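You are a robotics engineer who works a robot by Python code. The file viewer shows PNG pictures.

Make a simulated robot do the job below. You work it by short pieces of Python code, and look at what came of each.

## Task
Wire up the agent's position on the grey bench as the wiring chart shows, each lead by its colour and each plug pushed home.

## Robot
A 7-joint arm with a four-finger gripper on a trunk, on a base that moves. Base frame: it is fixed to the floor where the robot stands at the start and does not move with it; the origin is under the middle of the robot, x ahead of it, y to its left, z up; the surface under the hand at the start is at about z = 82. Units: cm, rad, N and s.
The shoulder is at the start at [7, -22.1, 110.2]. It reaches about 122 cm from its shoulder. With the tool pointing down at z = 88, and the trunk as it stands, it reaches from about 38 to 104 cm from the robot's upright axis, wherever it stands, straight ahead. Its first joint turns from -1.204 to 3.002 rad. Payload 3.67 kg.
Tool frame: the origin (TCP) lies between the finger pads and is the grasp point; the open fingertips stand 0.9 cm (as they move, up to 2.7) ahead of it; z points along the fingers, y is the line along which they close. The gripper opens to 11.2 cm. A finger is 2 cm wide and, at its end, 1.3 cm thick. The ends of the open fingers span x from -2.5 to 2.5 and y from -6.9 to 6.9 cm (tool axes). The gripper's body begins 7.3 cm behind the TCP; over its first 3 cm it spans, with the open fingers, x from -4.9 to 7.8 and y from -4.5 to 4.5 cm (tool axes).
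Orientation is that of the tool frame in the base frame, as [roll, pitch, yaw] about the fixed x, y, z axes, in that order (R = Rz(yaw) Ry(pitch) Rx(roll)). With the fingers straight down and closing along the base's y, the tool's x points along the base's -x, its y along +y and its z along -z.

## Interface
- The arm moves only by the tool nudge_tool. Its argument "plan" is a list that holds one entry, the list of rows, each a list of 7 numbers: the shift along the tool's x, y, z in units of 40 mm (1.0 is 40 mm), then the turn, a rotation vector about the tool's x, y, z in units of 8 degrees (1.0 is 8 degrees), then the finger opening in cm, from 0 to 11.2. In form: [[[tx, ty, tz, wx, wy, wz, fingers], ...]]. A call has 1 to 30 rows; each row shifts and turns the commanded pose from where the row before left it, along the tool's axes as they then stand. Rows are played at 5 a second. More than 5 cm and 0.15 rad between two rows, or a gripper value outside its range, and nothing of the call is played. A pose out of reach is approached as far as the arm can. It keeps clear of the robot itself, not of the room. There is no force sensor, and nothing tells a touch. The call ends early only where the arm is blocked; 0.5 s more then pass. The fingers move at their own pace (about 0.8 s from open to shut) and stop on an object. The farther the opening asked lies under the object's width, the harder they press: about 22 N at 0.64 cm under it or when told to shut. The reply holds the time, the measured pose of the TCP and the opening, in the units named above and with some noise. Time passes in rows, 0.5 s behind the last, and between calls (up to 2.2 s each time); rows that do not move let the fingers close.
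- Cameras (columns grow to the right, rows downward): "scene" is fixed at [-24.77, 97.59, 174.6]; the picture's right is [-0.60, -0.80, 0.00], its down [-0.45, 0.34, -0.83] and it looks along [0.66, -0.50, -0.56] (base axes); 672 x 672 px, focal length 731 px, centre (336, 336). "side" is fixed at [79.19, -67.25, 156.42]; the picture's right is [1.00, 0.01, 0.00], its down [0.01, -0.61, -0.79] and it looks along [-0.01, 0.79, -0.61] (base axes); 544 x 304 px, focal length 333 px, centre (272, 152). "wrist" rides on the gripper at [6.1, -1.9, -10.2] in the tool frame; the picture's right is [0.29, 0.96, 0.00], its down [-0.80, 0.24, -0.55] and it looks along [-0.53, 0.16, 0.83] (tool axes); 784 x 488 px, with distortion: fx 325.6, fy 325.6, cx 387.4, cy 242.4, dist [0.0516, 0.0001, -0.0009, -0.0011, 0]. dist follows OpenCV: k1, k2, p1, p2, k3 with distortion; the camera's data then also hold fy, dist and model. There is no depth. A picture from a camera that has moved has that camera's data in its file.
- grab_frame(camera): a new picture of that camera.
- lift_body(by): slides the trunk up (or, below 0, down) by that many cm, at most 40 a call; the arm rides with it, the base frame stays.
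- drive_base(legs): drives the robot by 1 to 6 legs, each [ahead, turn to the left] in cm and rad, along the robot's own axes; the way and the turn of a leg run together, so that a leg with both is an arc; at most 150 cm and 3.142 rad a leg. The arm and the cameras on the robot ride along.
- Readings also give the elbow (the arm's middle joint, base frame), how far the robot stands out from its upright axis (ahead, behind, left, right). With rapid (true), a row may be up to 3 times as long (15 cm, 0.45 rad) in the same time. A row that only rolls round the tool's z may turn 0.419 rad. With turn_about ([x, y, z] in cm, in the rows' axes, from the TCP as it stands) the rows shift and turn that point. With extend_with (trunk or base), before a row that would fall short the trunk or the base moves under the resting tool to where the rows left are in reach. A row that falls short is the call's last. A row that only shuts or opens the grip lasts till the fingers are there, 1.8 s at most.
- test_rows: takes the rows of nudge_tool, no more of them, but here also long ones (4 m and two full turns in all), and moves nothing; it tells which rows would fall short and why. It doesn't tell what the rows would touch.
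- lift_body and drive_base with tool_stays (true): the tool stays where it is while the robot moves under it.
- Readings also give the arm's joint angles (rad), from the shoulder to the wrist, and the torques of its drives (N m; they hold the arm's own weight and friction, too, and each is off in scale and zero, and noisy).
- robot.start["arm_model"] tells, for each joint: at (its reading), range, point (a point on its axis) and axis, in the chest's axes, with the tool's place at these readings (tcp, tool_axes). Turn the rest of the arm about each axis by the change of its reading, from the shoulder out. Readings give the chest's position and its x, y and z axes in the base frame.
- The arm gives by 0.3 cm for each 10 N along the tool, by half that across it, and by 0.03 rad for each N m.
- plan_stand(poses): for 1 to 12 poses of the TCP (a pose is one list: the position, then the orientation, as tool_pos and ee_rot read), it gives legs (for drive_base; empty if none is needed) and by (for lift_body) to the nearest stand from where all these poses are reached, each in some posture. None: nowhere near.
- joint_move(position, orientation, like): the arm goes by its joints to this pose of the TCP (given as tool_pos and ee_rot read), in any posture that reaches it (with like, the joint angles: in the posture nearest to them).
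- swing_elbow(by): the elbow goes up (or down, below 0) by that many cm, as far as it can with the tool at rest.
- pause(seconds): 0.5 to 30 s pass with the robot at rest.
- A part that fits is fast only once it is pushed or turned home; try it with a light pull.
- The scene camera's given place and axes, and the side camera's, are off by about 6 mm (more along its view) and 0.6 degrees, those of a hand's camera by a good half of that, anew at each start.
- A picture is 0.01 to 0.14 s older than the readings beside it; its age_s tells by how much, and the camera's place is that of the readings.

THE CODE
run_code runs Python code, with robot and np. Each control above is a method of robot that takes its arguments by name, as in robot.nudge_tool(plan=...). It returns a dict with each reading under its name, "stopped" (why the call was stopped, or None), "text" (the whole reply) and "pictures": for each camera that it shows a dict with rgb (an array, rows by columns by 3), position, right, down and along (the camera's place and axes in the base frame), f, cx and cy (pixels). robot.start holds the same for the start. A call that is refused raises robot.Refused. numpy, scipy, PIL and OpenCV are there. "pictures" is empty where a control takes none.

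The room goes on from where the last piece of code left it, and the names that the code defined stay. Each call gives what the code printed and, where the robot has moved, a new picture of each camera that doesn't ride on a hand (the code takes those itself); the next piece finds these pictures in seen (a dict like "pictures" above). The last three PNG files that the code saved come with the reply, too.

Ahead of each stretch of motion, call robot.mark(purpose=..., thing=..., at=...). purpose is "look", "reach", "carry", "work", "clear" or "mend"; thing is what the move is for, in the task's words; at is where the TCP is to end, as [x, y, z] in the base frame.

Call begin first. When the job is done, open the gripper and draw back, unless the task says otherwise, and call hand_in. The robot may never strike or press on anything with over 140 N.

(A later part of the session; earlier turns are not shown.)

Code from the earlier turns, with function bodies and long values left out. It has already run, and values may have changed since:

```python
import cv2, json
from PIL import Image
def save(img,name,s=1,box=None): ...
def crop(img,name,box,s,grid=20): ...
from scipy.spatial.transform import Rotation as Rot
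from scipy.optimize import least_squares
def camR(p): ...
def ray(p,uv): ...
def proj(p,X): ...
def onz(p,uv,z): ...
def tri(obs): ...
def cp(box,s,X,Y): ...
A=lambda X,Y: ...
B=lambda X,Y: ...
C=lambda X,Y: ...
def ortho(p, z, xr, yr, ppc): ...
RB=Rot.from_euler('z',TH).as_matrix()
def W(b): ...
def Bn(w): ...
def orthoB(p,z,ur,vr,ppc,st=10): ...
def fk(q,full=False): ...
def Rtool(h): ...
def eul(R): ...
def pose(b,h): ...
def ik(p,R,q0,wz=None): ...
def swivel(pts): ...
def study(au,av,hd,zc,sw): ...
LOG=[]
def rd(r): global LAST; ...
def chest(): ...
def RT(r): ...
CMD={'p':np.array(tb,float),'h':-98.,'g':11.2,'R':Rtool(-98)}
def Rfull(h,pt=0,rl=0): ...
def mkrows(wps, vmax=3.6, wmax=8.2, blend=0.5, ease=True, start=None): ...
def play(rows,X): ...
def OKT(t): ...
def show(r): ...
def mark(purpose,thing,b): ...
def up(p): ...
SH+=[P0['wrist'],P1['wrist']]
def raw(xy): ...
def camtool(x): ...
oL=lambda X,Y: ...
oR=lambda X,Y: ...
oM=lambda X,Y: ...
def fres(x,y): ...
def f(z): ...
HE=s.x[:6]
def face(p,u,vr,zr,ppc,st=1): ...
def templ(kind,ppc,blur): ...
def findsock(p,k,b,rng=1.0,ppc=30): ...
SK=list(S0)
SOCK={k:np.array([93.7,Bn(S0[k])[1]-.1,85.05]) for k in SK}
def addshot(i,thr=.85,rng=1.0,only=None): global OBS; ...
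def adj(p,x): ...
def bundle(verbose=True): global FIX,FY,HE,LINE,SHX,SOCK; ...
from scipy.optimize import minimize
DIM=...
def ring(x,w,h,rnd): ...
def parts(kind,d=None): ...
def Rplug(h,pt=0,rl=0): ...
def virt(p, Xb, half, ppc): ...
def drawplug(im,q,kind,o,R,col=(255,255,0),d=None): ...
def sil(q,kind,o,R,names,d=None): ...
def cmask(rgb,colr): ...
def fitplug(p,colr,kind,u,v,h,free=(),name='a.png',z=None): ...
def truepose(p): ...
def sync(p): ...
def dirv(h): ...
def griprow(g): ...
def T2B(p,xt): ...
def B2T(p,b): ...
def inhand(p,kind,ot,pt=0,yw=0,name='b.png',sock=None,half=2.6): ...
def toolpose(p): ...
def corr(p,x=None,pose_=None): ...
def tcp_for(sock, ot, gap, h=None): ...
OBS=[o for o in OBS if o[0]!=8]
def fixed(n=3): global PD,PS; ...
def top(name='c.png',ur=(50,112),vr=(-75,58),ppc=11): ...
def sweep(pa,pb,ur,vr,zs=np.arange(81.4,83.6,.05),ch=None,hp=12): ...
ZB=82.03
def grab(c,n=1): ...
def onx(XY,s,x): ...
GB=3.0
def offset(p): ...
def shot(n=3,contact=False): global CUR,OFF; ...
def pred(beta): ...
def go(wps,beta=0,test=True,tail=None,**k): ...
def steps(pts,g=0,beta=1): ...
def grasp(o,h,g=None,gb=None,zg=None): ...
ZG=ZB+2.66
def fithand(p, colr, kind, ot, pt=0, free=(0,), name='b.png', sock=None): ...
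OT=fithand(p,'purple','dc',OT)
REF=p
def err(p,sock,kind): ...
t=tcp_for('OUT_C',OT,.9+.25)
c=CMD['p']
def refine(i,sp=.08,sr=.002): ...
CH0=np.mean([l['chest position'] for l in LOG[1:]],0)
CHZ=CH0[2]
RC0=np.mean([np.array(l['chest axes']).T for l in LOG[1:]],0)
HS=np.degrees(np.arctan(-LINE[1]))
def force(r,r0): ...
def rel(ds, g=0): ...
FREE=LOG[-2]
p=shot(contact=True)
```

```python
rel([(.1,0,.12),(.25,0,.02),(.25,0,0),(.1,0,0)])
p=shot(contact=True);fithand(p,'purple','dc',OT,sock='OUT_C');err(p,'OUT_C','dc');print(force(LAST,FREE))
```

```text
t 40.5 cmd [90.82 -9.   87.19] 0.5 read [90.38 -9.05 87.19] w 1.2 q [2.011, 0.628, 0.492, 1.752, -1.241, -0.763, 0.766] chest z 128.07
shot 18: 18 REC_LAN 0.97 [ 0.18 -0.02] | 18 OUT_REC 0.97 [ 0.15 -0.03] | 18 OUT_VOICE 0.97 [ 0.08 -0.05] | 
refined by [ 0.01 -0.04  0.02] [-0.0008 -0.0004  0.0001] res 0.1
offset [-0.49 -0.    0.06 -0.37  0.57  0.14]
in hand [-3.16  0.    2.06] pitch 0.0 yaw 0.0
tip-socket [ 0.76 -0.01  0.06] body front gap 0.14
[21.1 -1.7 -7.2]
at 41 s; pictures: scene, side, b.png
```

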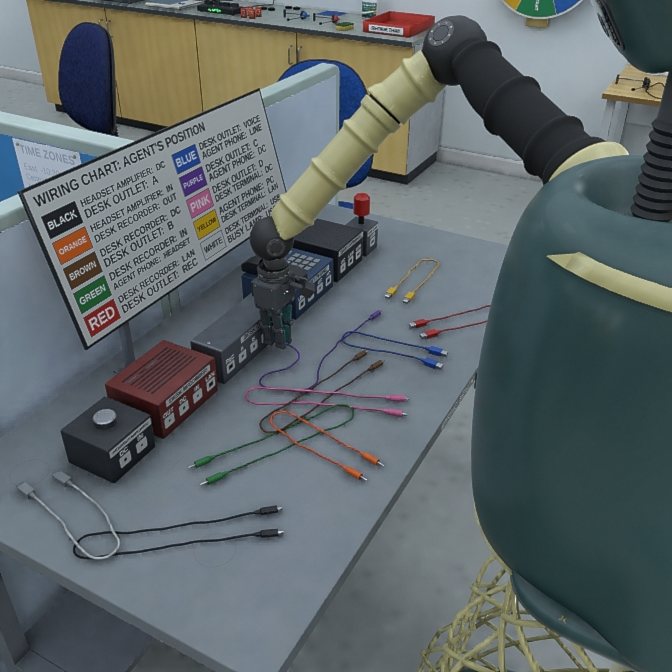

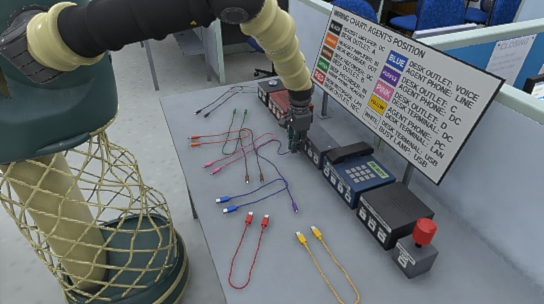

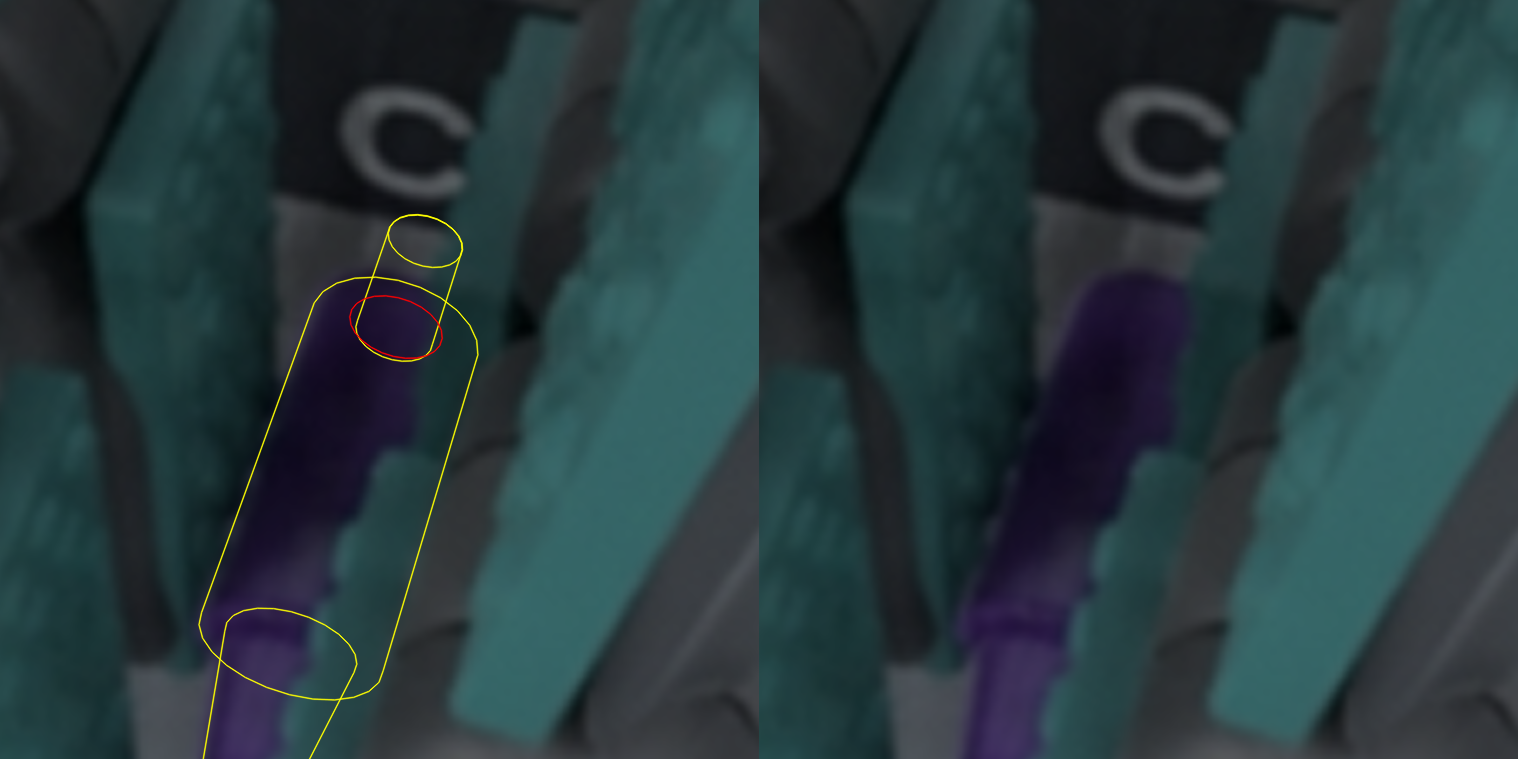

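```python
rel([(.15,0,.03),(.15,0,.03)])
p=shot(contact=True);o2=fithand(p,'purple','dc',OT,sock='OUT_C');err(p,'OUT_C','dc');print(force(LAST,FREE),T2B(p,o2)-SOCK['OUT_C'])
```

```text
t 41.4 cmd [91.12 -9.   87.25] 0.5 read [90.48 -9.02 87.3 ] w 1.2 q [2.005, 0.627, 0.497, 1.742, -1.225, -0.775, 0.756] chest z 128.12
shot 19: 19 REC_LAN 0.98 [-0.1   0.12] | 19 OUT_REC 0.97 [-0.06  0.12] | 19 OUT_VOICE 0.97 [0.01 0.12] | 
refined by [-0.03  0.02 -0.06] [0.0003 0.0005 0.0002] res 0.3
offset [-0.67  0.02  0.02 -0.46  1.14  0.21]
in hand [-3.08  0.    2.06] pitch 0.0 yaw 0.0
tip-socket [ 0.86 -0.01  0.04] body front gap 0.04
[29.6  1.4 -7.8] [-0.10281524 -0.00551204  0.05682323]
at 41 s; pictures: scene, side, b.png
```

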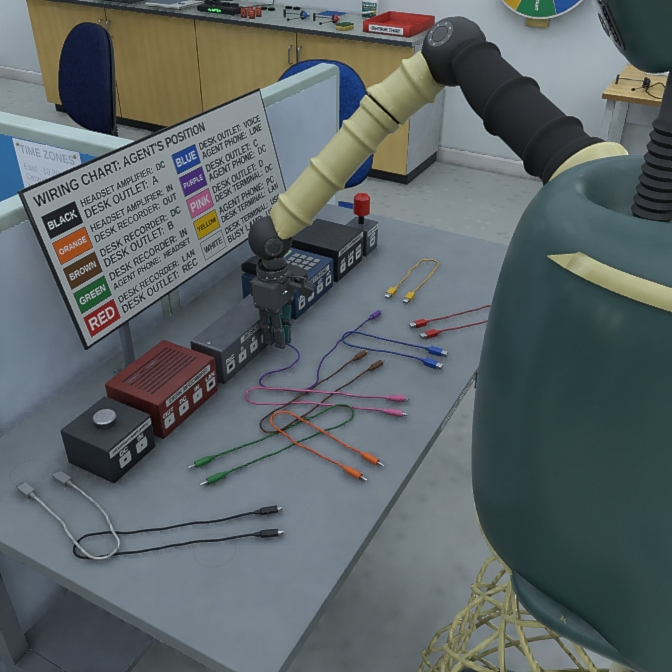

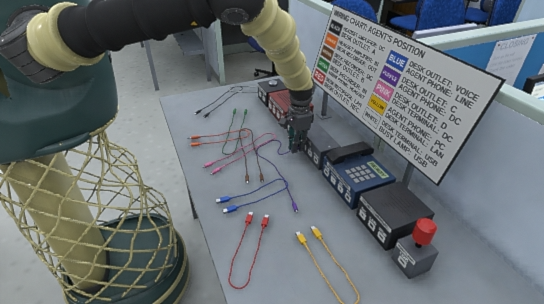

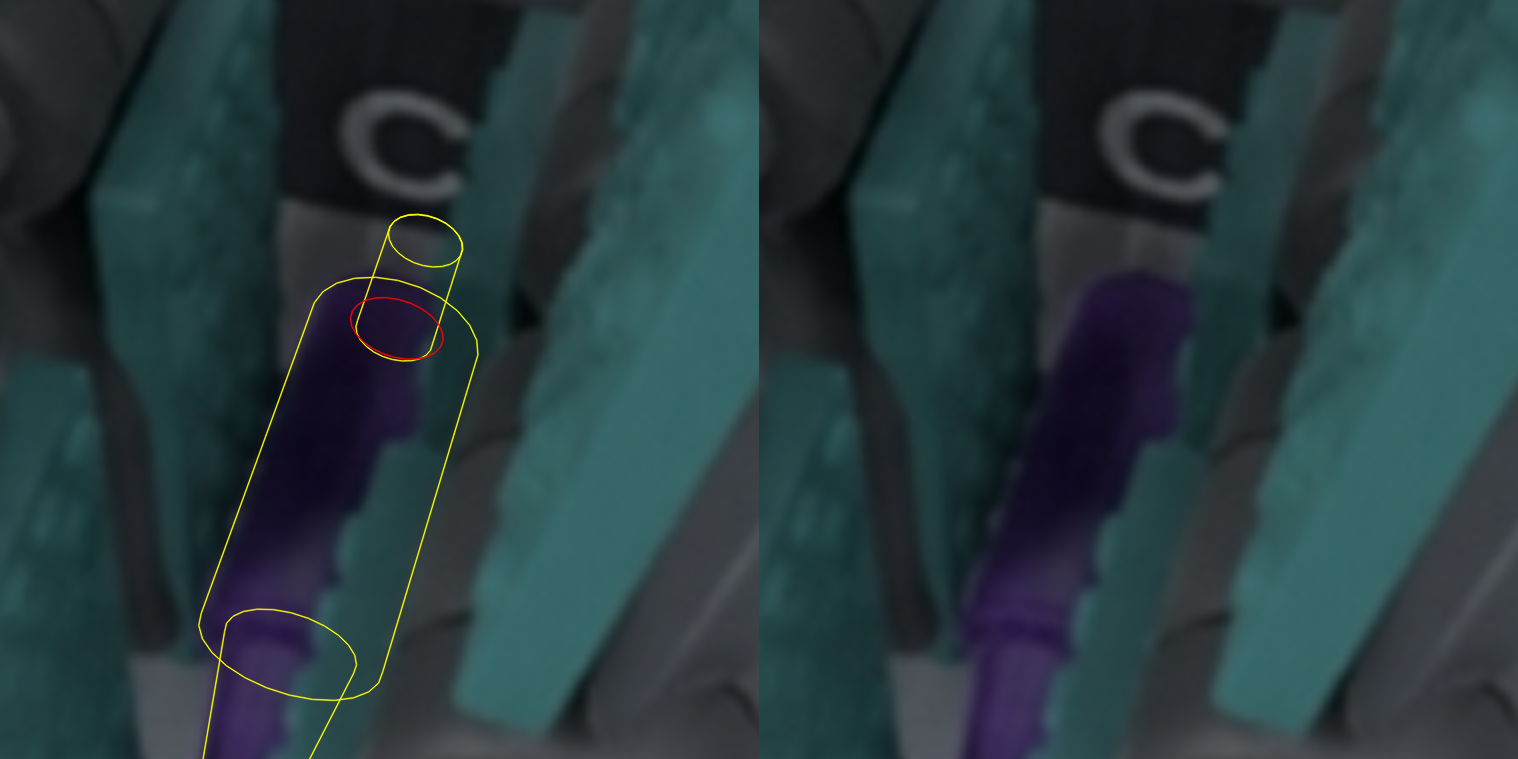

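```python
def locate(colr,kind,u,v,h,cams='sd',name=None):
    fixed(2);out=[]
    for c in cams:
        o,hh=fitplug({'s':PS,'d':PD}[c],colr,kind,u,v,h,name=name and c+name);out.append(np.r_[o,hh])
    m=np.mean(out,0);return m[:3],m[3]
def hover(o,h,lead,via=(),g=3.0,unload=None,zh=2.6,go_=2.5):
    # let go of the seated plug, rise, and flow on to just above the next one
    t=o-GB*dirv(h);pre=[];Xp=[]
    if unload is not None:
        c=CMD['p'];mark('clear',LEAD+' plug',(c[0]-2,c[1],c[2]+3))
        rel([(-unload,0,0,0),(0,0,0,go_)]);c=CMD['p']
        via=[(c[0]-.8,c[1],c[2]+2.6,CMD['h'],go_)]+list(via)
    mark('reach',lead,(t[0],t[1],ZG))
    go(list(via)+[(t[0],t[1],ZG+zh+2.2,h,g),(t[0],t[1],ZG+zh,h,g)])
    return shot()
LEAD='purple'
o,h=locate('purple','dc',78.1,-33.6,-97)
p=hover(o,h,'purple lead, second plug',via=[(84,-15,91.5,-25,2.8)],unload=.68)
o,h=fitplug(p,'purple','dc',o[0],o[1],h);save(up(p),'b.png',1.5);top()
```

```text
purple front [ 78.04 -33.5   82.63] h -99.8 fill 0.92 {}
purple front [ 78.18 -33.69  82.63] h -100.3 fill 0.79 {}
t 42.3 cmd [90.44 -9.   87.25] 0.5 read [90.53 -9.   87.14] w 2.47 q [2.011, 0.635, 0.497, 1.758, -1.262, -0.759, 0.777] chest z 128.01
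t 46.5 cmd [ 78.54 -30.61  87.29] -99.9 read [ 78.64 -30.39  87.53] w 2.97 q [2.306, 0.824, 0.012, 1.88, -1.164, -0.574, 2.169] chest z 128.03
shot 20: 20 PH_DC 0.99 [-0.07  0.1 ] | 20 PH_PC 0.99 [-0.06  0.11] | 
refined by [ 0.01  0.07 -0.04] [0.0004 0.0009 0.0008] res 0.3
offset [ 0.22  0.25  0.2  -0.02  0.22  0.23]
purple front [ 78.15 -33.67  82.63] h -100.2 fill 0.98 {}
at 47 s; pictures: scene, side, a.png, b.png, c.png
```

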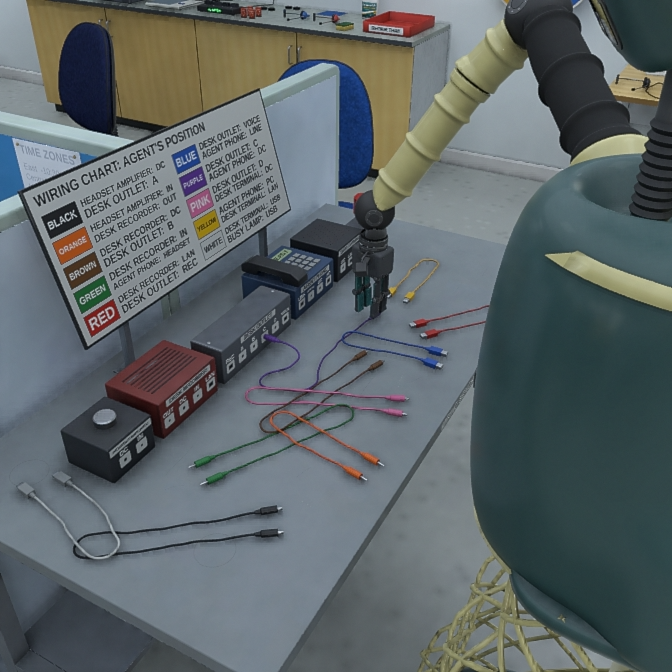

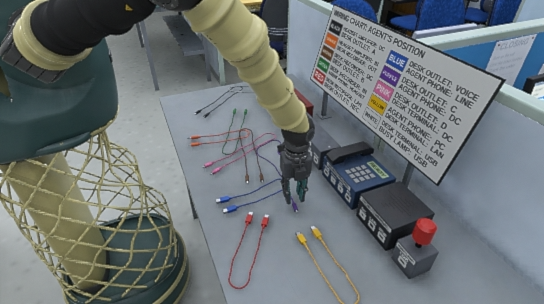

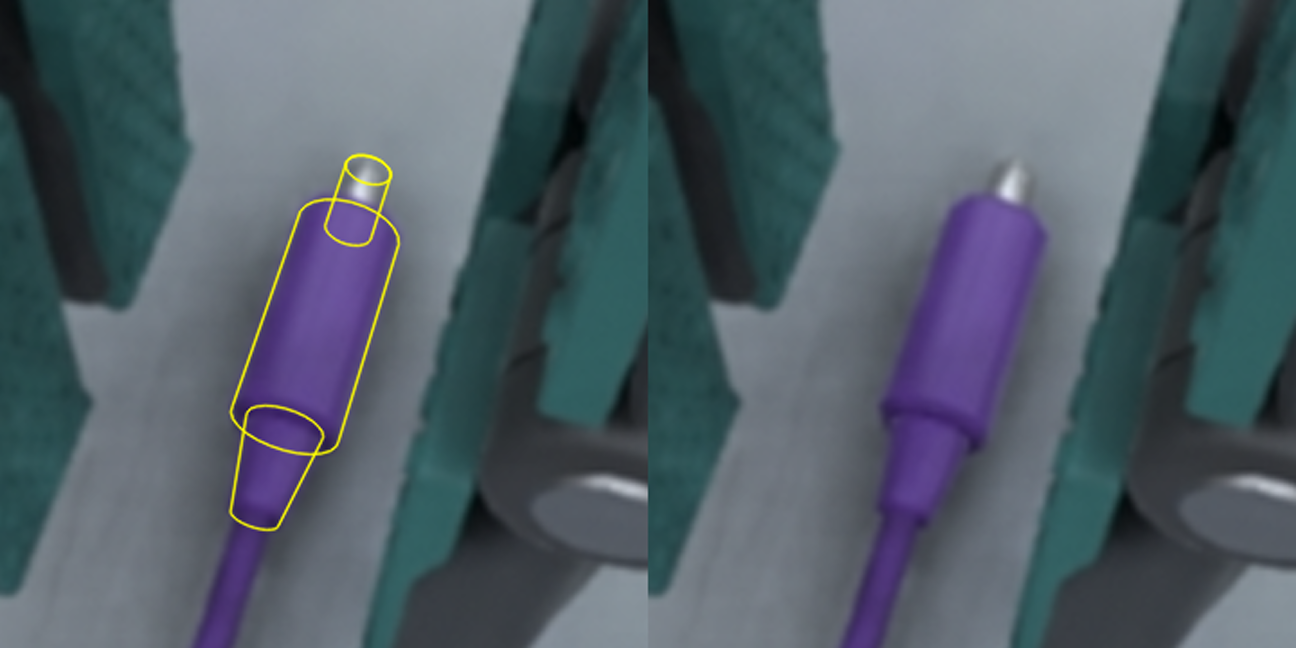

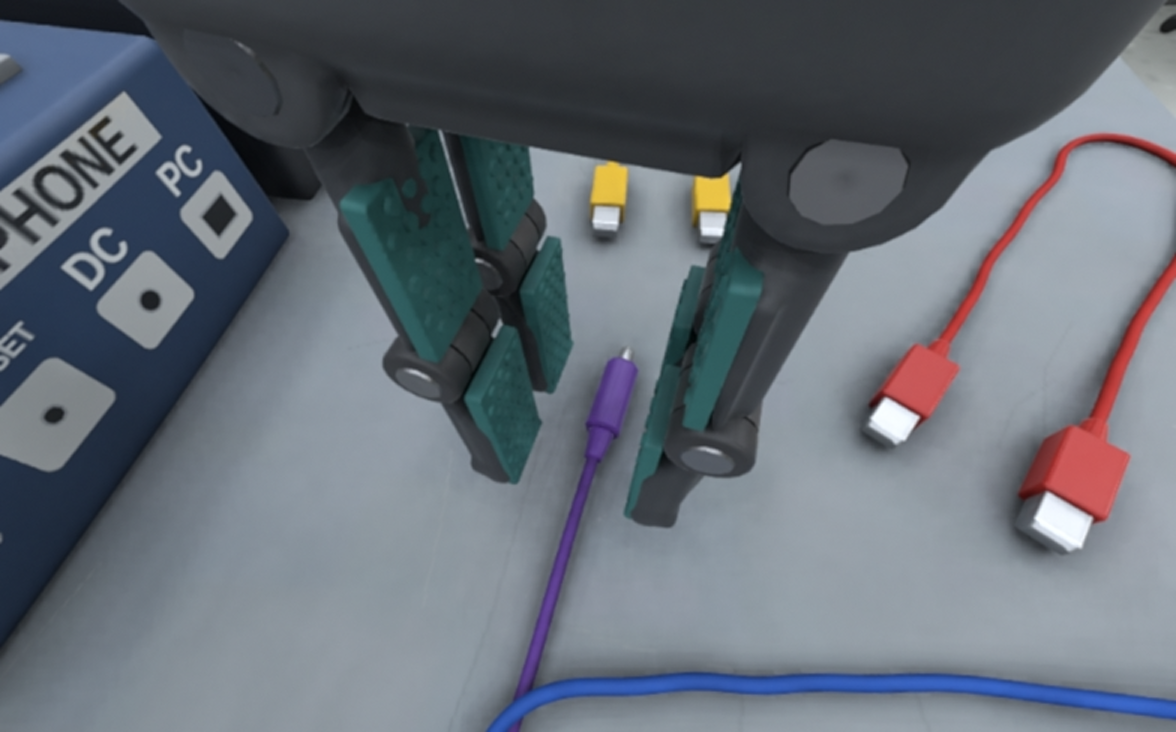

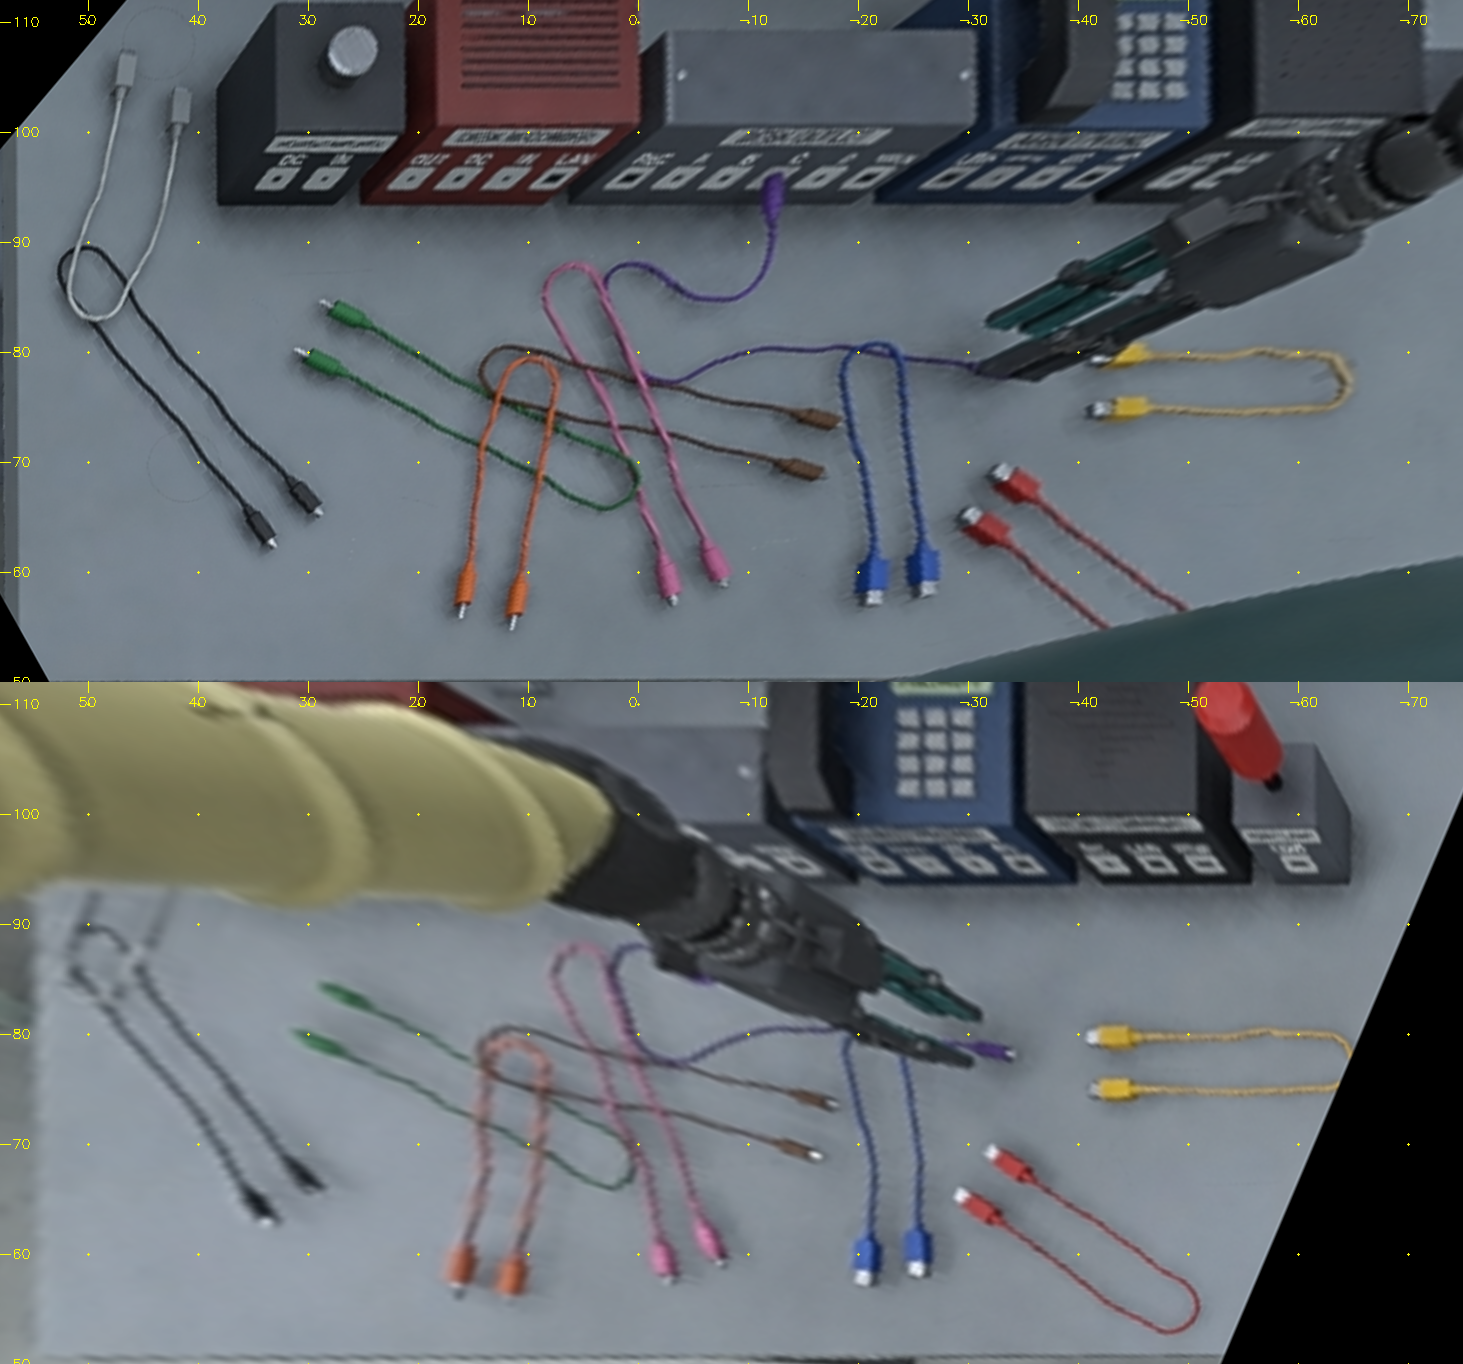

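```python
ZBIAS=.05
def tcp_for(sock,ot,gap,h=None):
    h=HS if h is None else h
    return SOCK[sock]+[0,0,ZBIAS]-gap*dirv(HS)-RB.T@Rtool(h)@ot
def err(p,sock,kind,ot=None):
    ot=OT if ot is None else ot
    tip=T2B(p,ot+[-DIM[kind]['nl'],0,0])-SOCK[sock]-[0,0,ZBIAS];fr=T2B(p,ot)-SOCK[sock]
    print('tip-socket',tip.round(2),'body front gap',round(-fr[0],2));return tip
def pick(o,h,colr,kind,name='a.png',**k):
    global OT,LEAD,KD,REF
    LEAD=colr;KD=kind;p=grasp(o,h,**k);w=LAST['gripper_width']
    OT=np.array([-GB,0,truepose(p)[0][2]-ZB-DIM[kind]['h']/2]);OT=fithand(p,colr,kind,OT,name=name);REF=p
    assert abs(w-DIM[kind]['w'])<.25,('width',w)
    return p
def carry(sock,via,gap=.25,name='b.png',lift=(0,0,3.2),**k):
    global FREE,SK_
    SK_=sock;t=tcp_for(sock,OT,DIM[KD]['nl']+gap);c=CMD['p']
    mark('carry',LEAD+' plug to '+NAME[sock],tcp_for(sock,OT,0))
    go([(*(c+lift),CMD['h'],0)]+[tuple(v)+(0,) for v in via]+[(t[0]-2.2,t[1],t[2]+.05,HS,0),(t[0]-.7,t[1],t[2],HS,0),(*t,HS,0)],tail=[0],**k)
    p=shot();FREE=LAST;o2=fithand(p,LEAD,KD,OT,sock=sock,name=name);print('moved in hand',round(o2[0]-OT[0],2));err(p,sock,KD);return p
DEV={'AMP':'headset amplifier','REC':'desk recorder','OUT':'desk outlet','PH':'agent phone','T':'desk terminal','L':'busy lamp'}
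NAME={k:DEV[k.split('_')[0]]+' '+k.split('_')[1].replace('HEAD','HEADSET') for k in SK}
pick(o,h,'purple','dc')
p=carry('PH_DC',[(83,-33,89,-45)],wmax=7.5)
```

```text
t 48.3 cmd [ 78.53 -30.83  84.58] -100.1 read [ 78.55 -30.6   84.65] w 1.23 q [2.243, 0.815, 0.023, 1.855, -1.178, -0.532, 2.182] chest z 128.02
shot 21: 21 PH_DC 0.94 [0.1  0.24] | 21 PH_PC 0.99 [0.16 0.26] | 
refined by [-0.03  0.03 -0.04] [ 0.0006  0.001  -0.0004] res 0.6
offset [0.21 0.3  0.14 0.12 0.21 0.11]
in hand [-3.19  0.    2.1 ] pitch 0.0 yaw 0.0
t 52.0 cmd [ 89.18 -32.97  87.19] 0.2 read [ 89.26 -32.91  87.3 ] w 1.26 q [2.07, 0.934, 0.396, 1.599, -1.206, -0.834, 0.34] chest z 128.29
shot 22: 22 OUT_D 0.97 [ 0.27 -0.07] | 22 OUT_VOICE 0.96 [ 0.19 -0.07] | 22 T_DC 0.99 [-0.15 -0.02] | 
refined by [ 0.09  0.07 -0.08] [-0.0001  0.0002 -0.0014] res 0.6
offset [ 0.09  0.14  0.05 -0.27 -0.24 -0.  ]
in hand [-3.2  0.   2.1] pitch 0.0 yaw 0.0
moved in hand -0.01
tip-socket [-0.27  0.11  0.03] body front gap 1.17
at 52 s; pictures: scene, side, a.png, b.png
```

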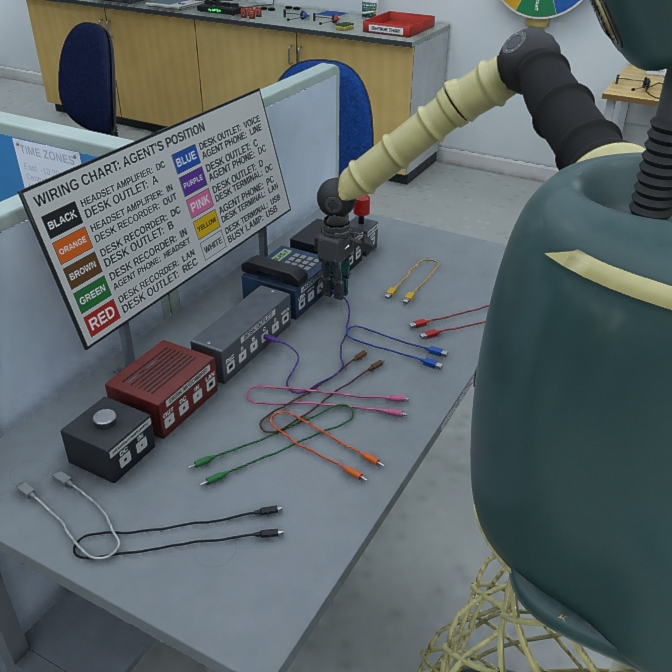

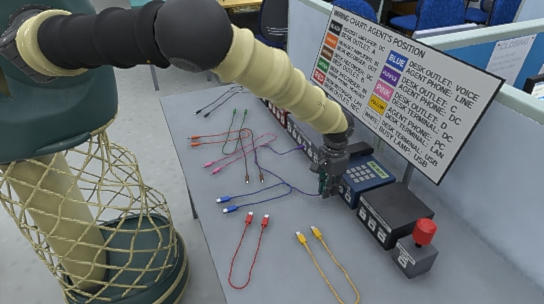

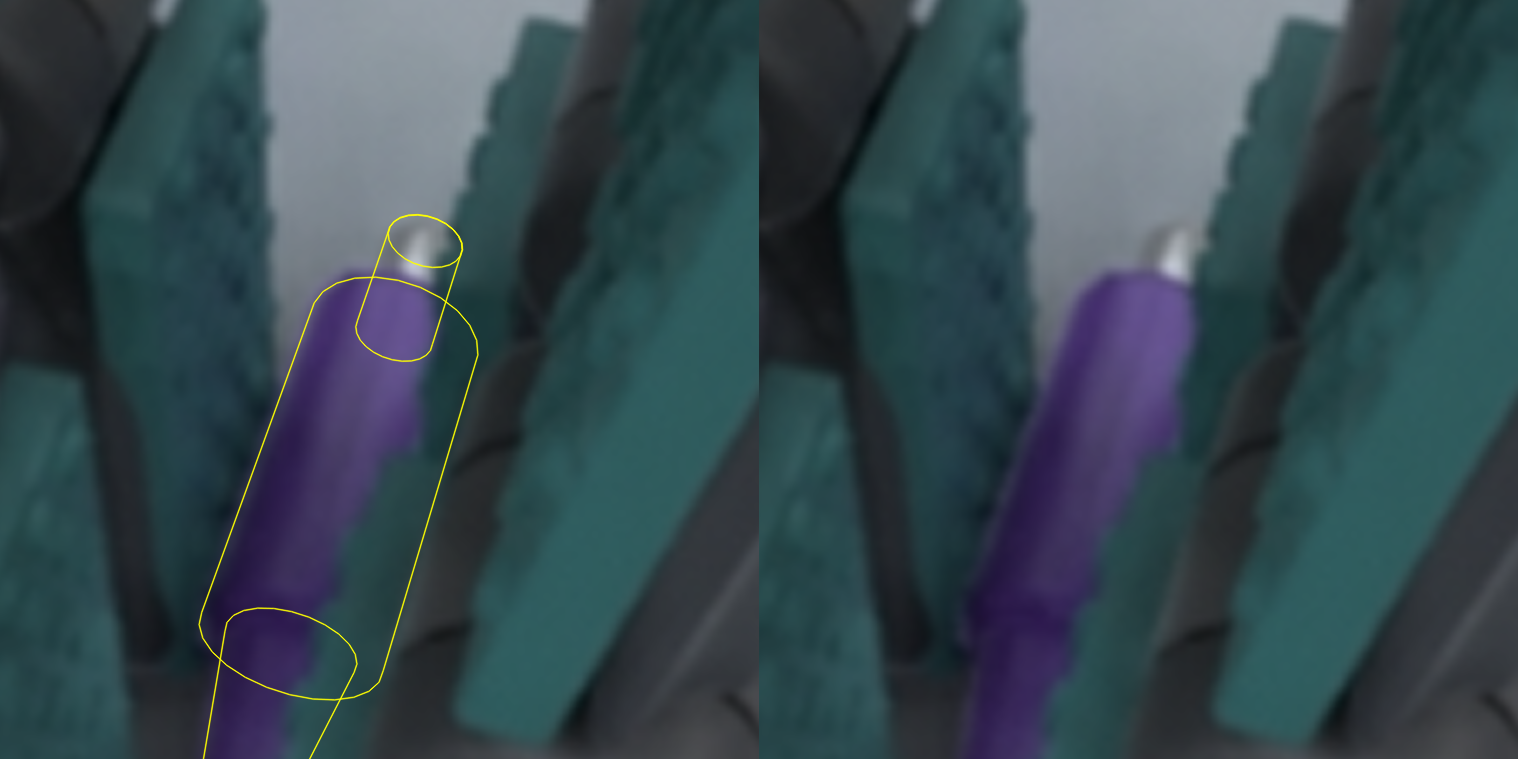

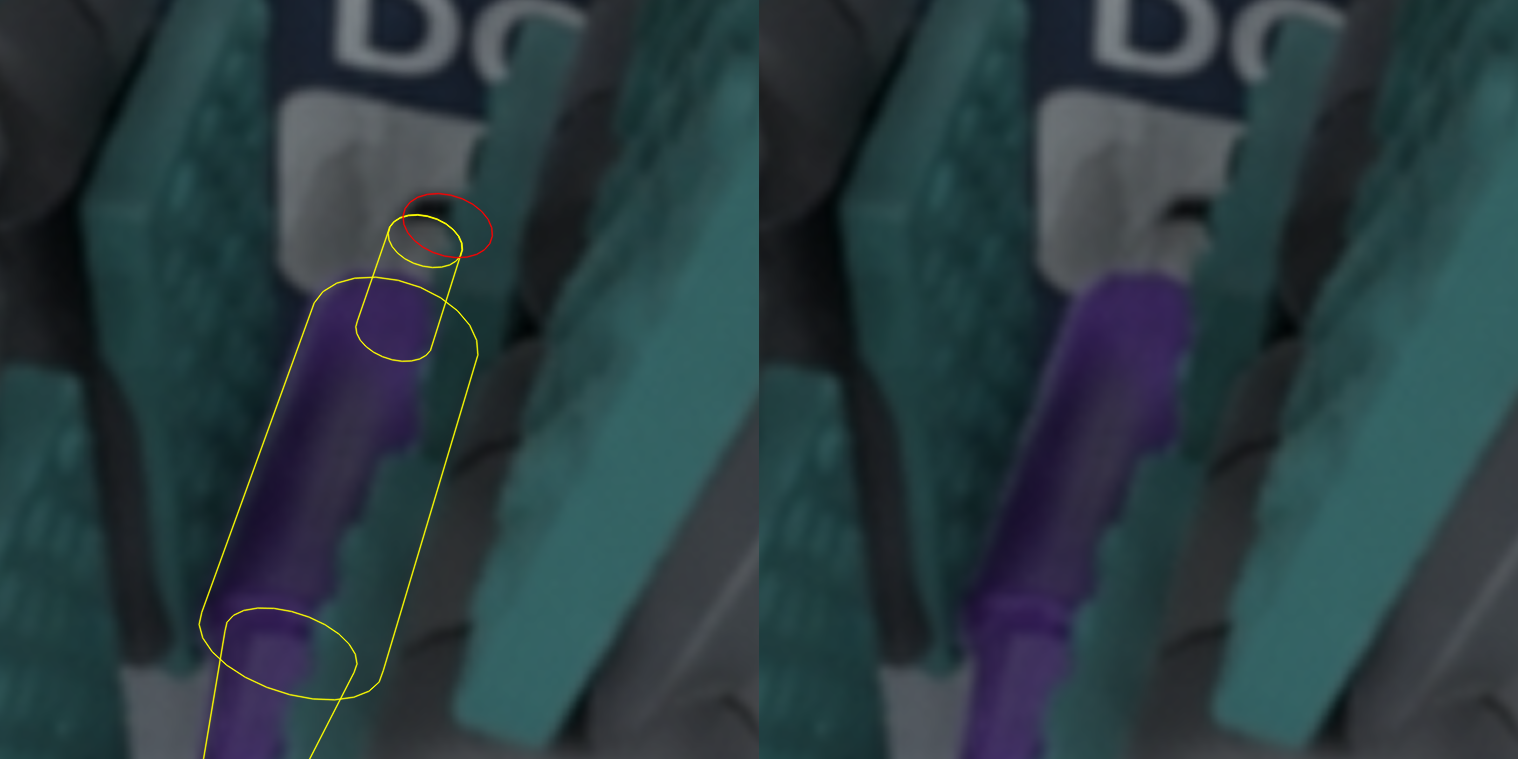

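```python
def state(name='b.png'):
    p=shot(contact=True);o2=fithand(p,LEAD,KD,OT,sock=SK_,name=name);d=T2B(p,o2)-SOCK[SK_]-[0,0,ZBIAS];F=force(LAST,FREE)
    print('   => gap %.2f  side %.2f  up %.2f  slip %.2f  w %.2f F'%(-d[0],d[1],d[2],o2[0]-OT[0],LAST['gripper_width']),F);return -d[0],o2[0]-OT[0],d
def enter(depth=.5):
    global U0
    e=err(CUR,SK_,KD);U0=CMD['p'][0]-e[0]+DIM[KD]['nl']   # commanded u at which the unloaded plug would be home
    mark('work','push the '+LEAD+' plug home in '+NAME[SK_],tcp_for(SK_,OT,0))
    a=max(0,min(.1,-e[0]-.1));rest=depth-e[0]-a
    rel([(a,-e[1],-e[2]),(rest*.25,0,0),(rest*.35,0,0),(rest*.4,0,0)]);return state('a.png')
def home(over=.68,dz=.04):
    d=U0+over-CMD['p'][0];n=max(2,int(np.ceil(d/.3)))
    rel([(d/n,0,dz/n)]*n);return state()
def insert():
    g,s,d=enter()
    if g<DIM[KD]['nl']-.17 and abs(s)<.12 and LAST['gripper_width']>DIM[KD]['w']-.2: return home()
    print('NOT ENTERED?')
insert()
```

```text
tip-socket [-0.27  0.11  0.03] body front gap 1.17
t 53.3 cmd [ 89.95 -33.08  87.16] 0.2 read [ 89.76 -33.07  87.38] w 1.22 q [2.051, 0.932, 0.419, 1.574, -1.196, -0.852, 0.321] chest z 128.3
shot 23: 23 OUT_D 0.98 [ 0.03 -0.04] | 23 OUT_VOICE 0.97 [ 0.01 -0.04] | 23 T_DC 0.99 [0.11 0.01] | 
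refined by [ 0.01  0.01 -0.02] [-0.0004 -0.0001 -0.0018] res 0.7
offset [-0.1   0.09  0.06 -0.13  0.11 -0.09]
in hand [-3.22  0.    2.1 ] pitch 0.0 yaw 0.0
   => gap 0.58  side -0.04  up -0.02  slip -0.03  w 1.22 F [10.4 -2.8 -4.2]
t 54.3 cmd [ 91.03 -33.08  87.2 ] 0.2 read [ 90.4  -33.08  87.14] w 1.22 q [2.035, 0.916, 0.428, 1.548, -1.173, -0.864, 0.307] chest z 128.21
shot 24: 24 OUT_D 0.99 [-0.09  0.13] | 24 OUT_VOICE 0.97 [-0.08  0.12] | 24 T_DC 0.99 [0.01 0.09] | 
refined by [-0.01  0.06 -0.01] [-0.0007 -0.0003  0.0003] res 0.7
offset [-0.61  0.12  0.   -0.29  0.7  -0.02]
in hand [-3.16  0.    2.1 ] pitch 0.0 yaw 0.0
   => gap 0.09  side -0.03  up -0.06  slip 0.03  w 1.22 F [22.2 -2.5 -6.1]
at 54 s; pictures: scene, side, a.png, b.png
```

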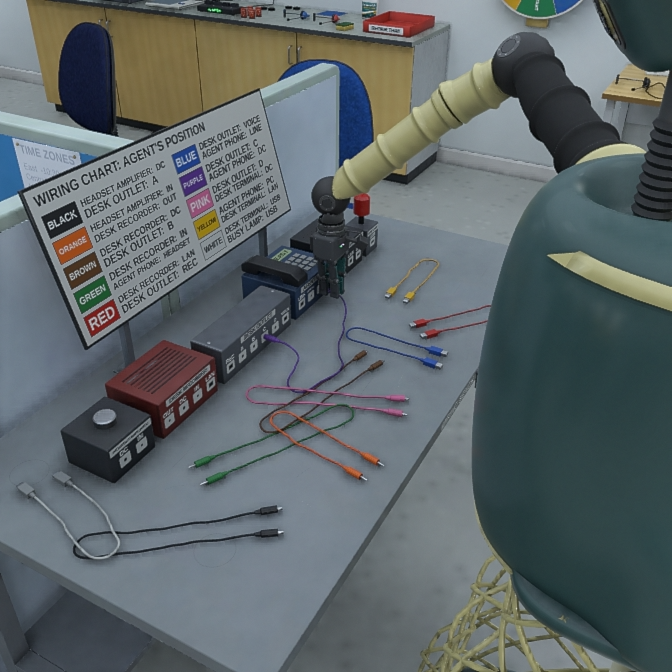

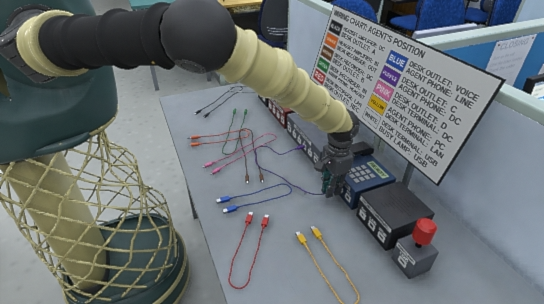

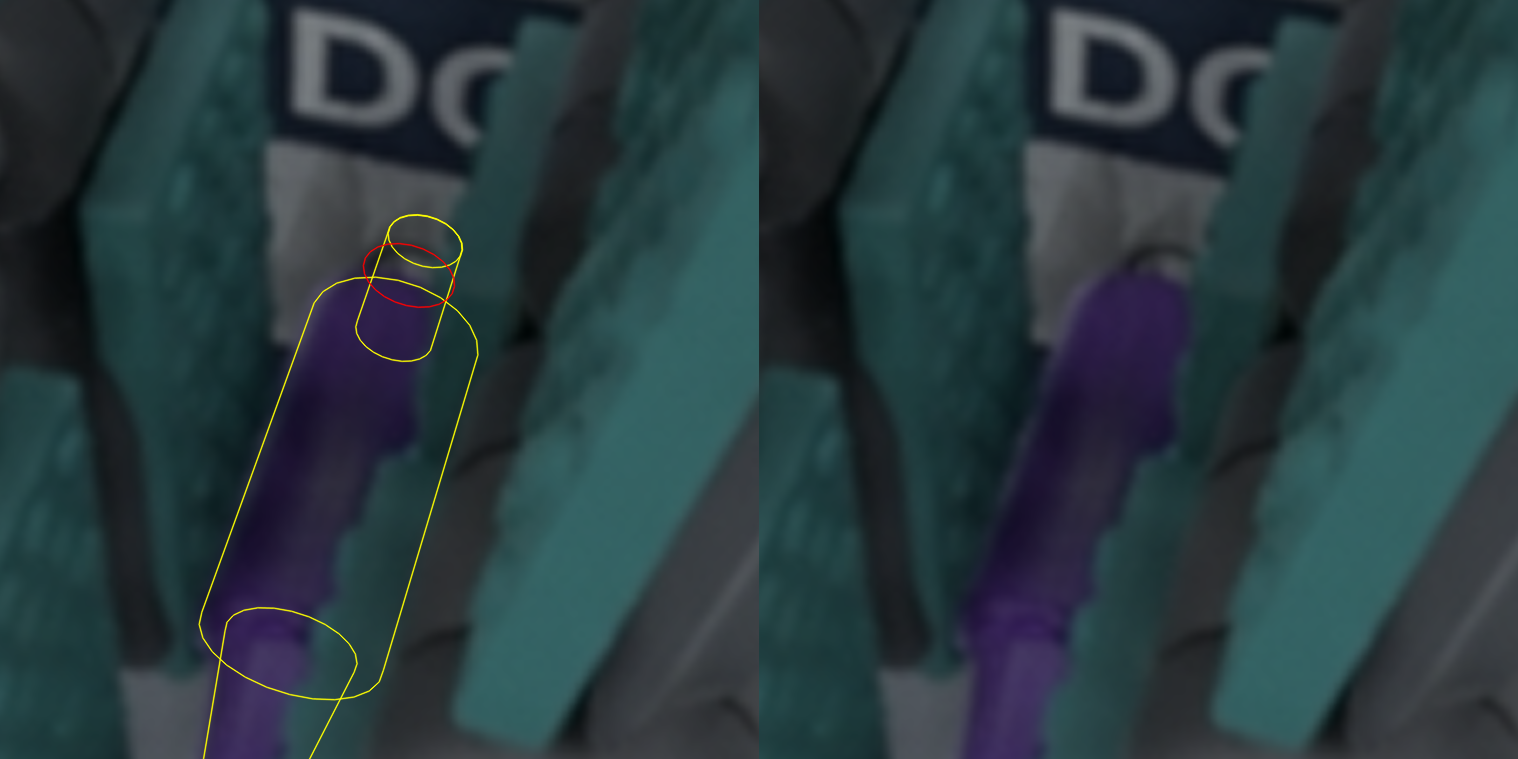

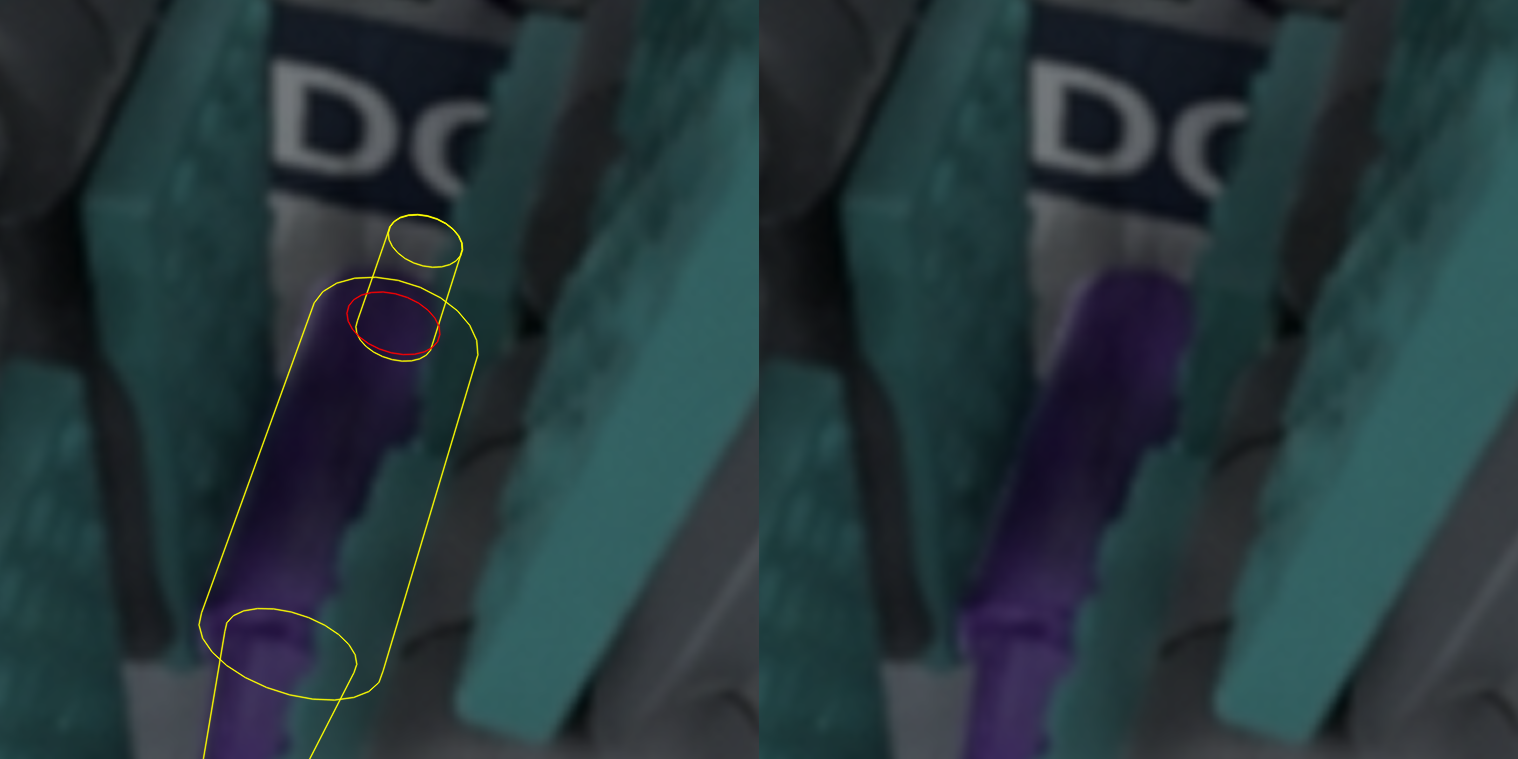

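```python
bundle(False);HS=np.degrees(np.arctan(-LINE[1]));print(HE.round(3),LINE.round(4))
def multifit(cams,colr,kind,u,v,h):
    qs=[virt(p,np.array([u,v,82.6])+Rplug(h)@[-1.,0,0],3.2,60) for p in cams];Ms=[cmask(q['rgb'],colr) for q in qs]
    def un(x):
        dd=dict(DIM[kind],L=x[3],w=x[4],h=x[5]);return np.array([x[0],x[1],x[6]]),Rplug(x[2]*20),dd
    def cost(x):
        o,R,dd=un(x);c=0
        for q,M in zip(qs,Ms):
            S=sil(q,kind,o,R,('body','relief'),dd)*(1-sil(q,kind,o,R,('nose',),dd));c+=np.mean(cv2.GaussianBlur(S,(0,0),1.5)*(1-2*M))
        return c
    x=np.r_[u,v,h/20,2.6,1.48,1.15,82.6]
    for st in(.2,.1,.05): x=minimize(cost,x,method='Nelder-Mead',options=dict(initial_simplex=np.r_[[x],x+st*np.eye(len(x))],xatol=.003,fatol=1e-7)).x
    print(x.round(2));o,R,dd=un(x);ims=[]
    for p in cams:
        q=virt(p,o+R@[-.7,0,0],2.8,90);im=q['rgb'].copy();drawplug(im,q,kind,o,R,d=dd);ims.append(np.vstack([im,q['rgb']]))
    return np.hstack(ims)
Image.fromarray(multifit([SHX[2],SHX[20],SHX[21]],'red','rj',68.9,-33,55)).save('a.png')
Image.fromarray(multifit([SHX[2],SHX[20],SHX[21]],'red','rj',65,-30.3,55)).save('b.png')
```

```text
[ 0.259  0.013  0.091 -0.001  0.002  0.003] [ 9.35830e+01 -2.40000e-03  8.50865e+01]
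[ 68.75 -33.03   2.73   2.84   1.52   0.83  82.57]
[ 64.8  -30.31   2.74   2.72   1.5    1.03  82.46]
at 54 s; pictures: a.png, b.png
```

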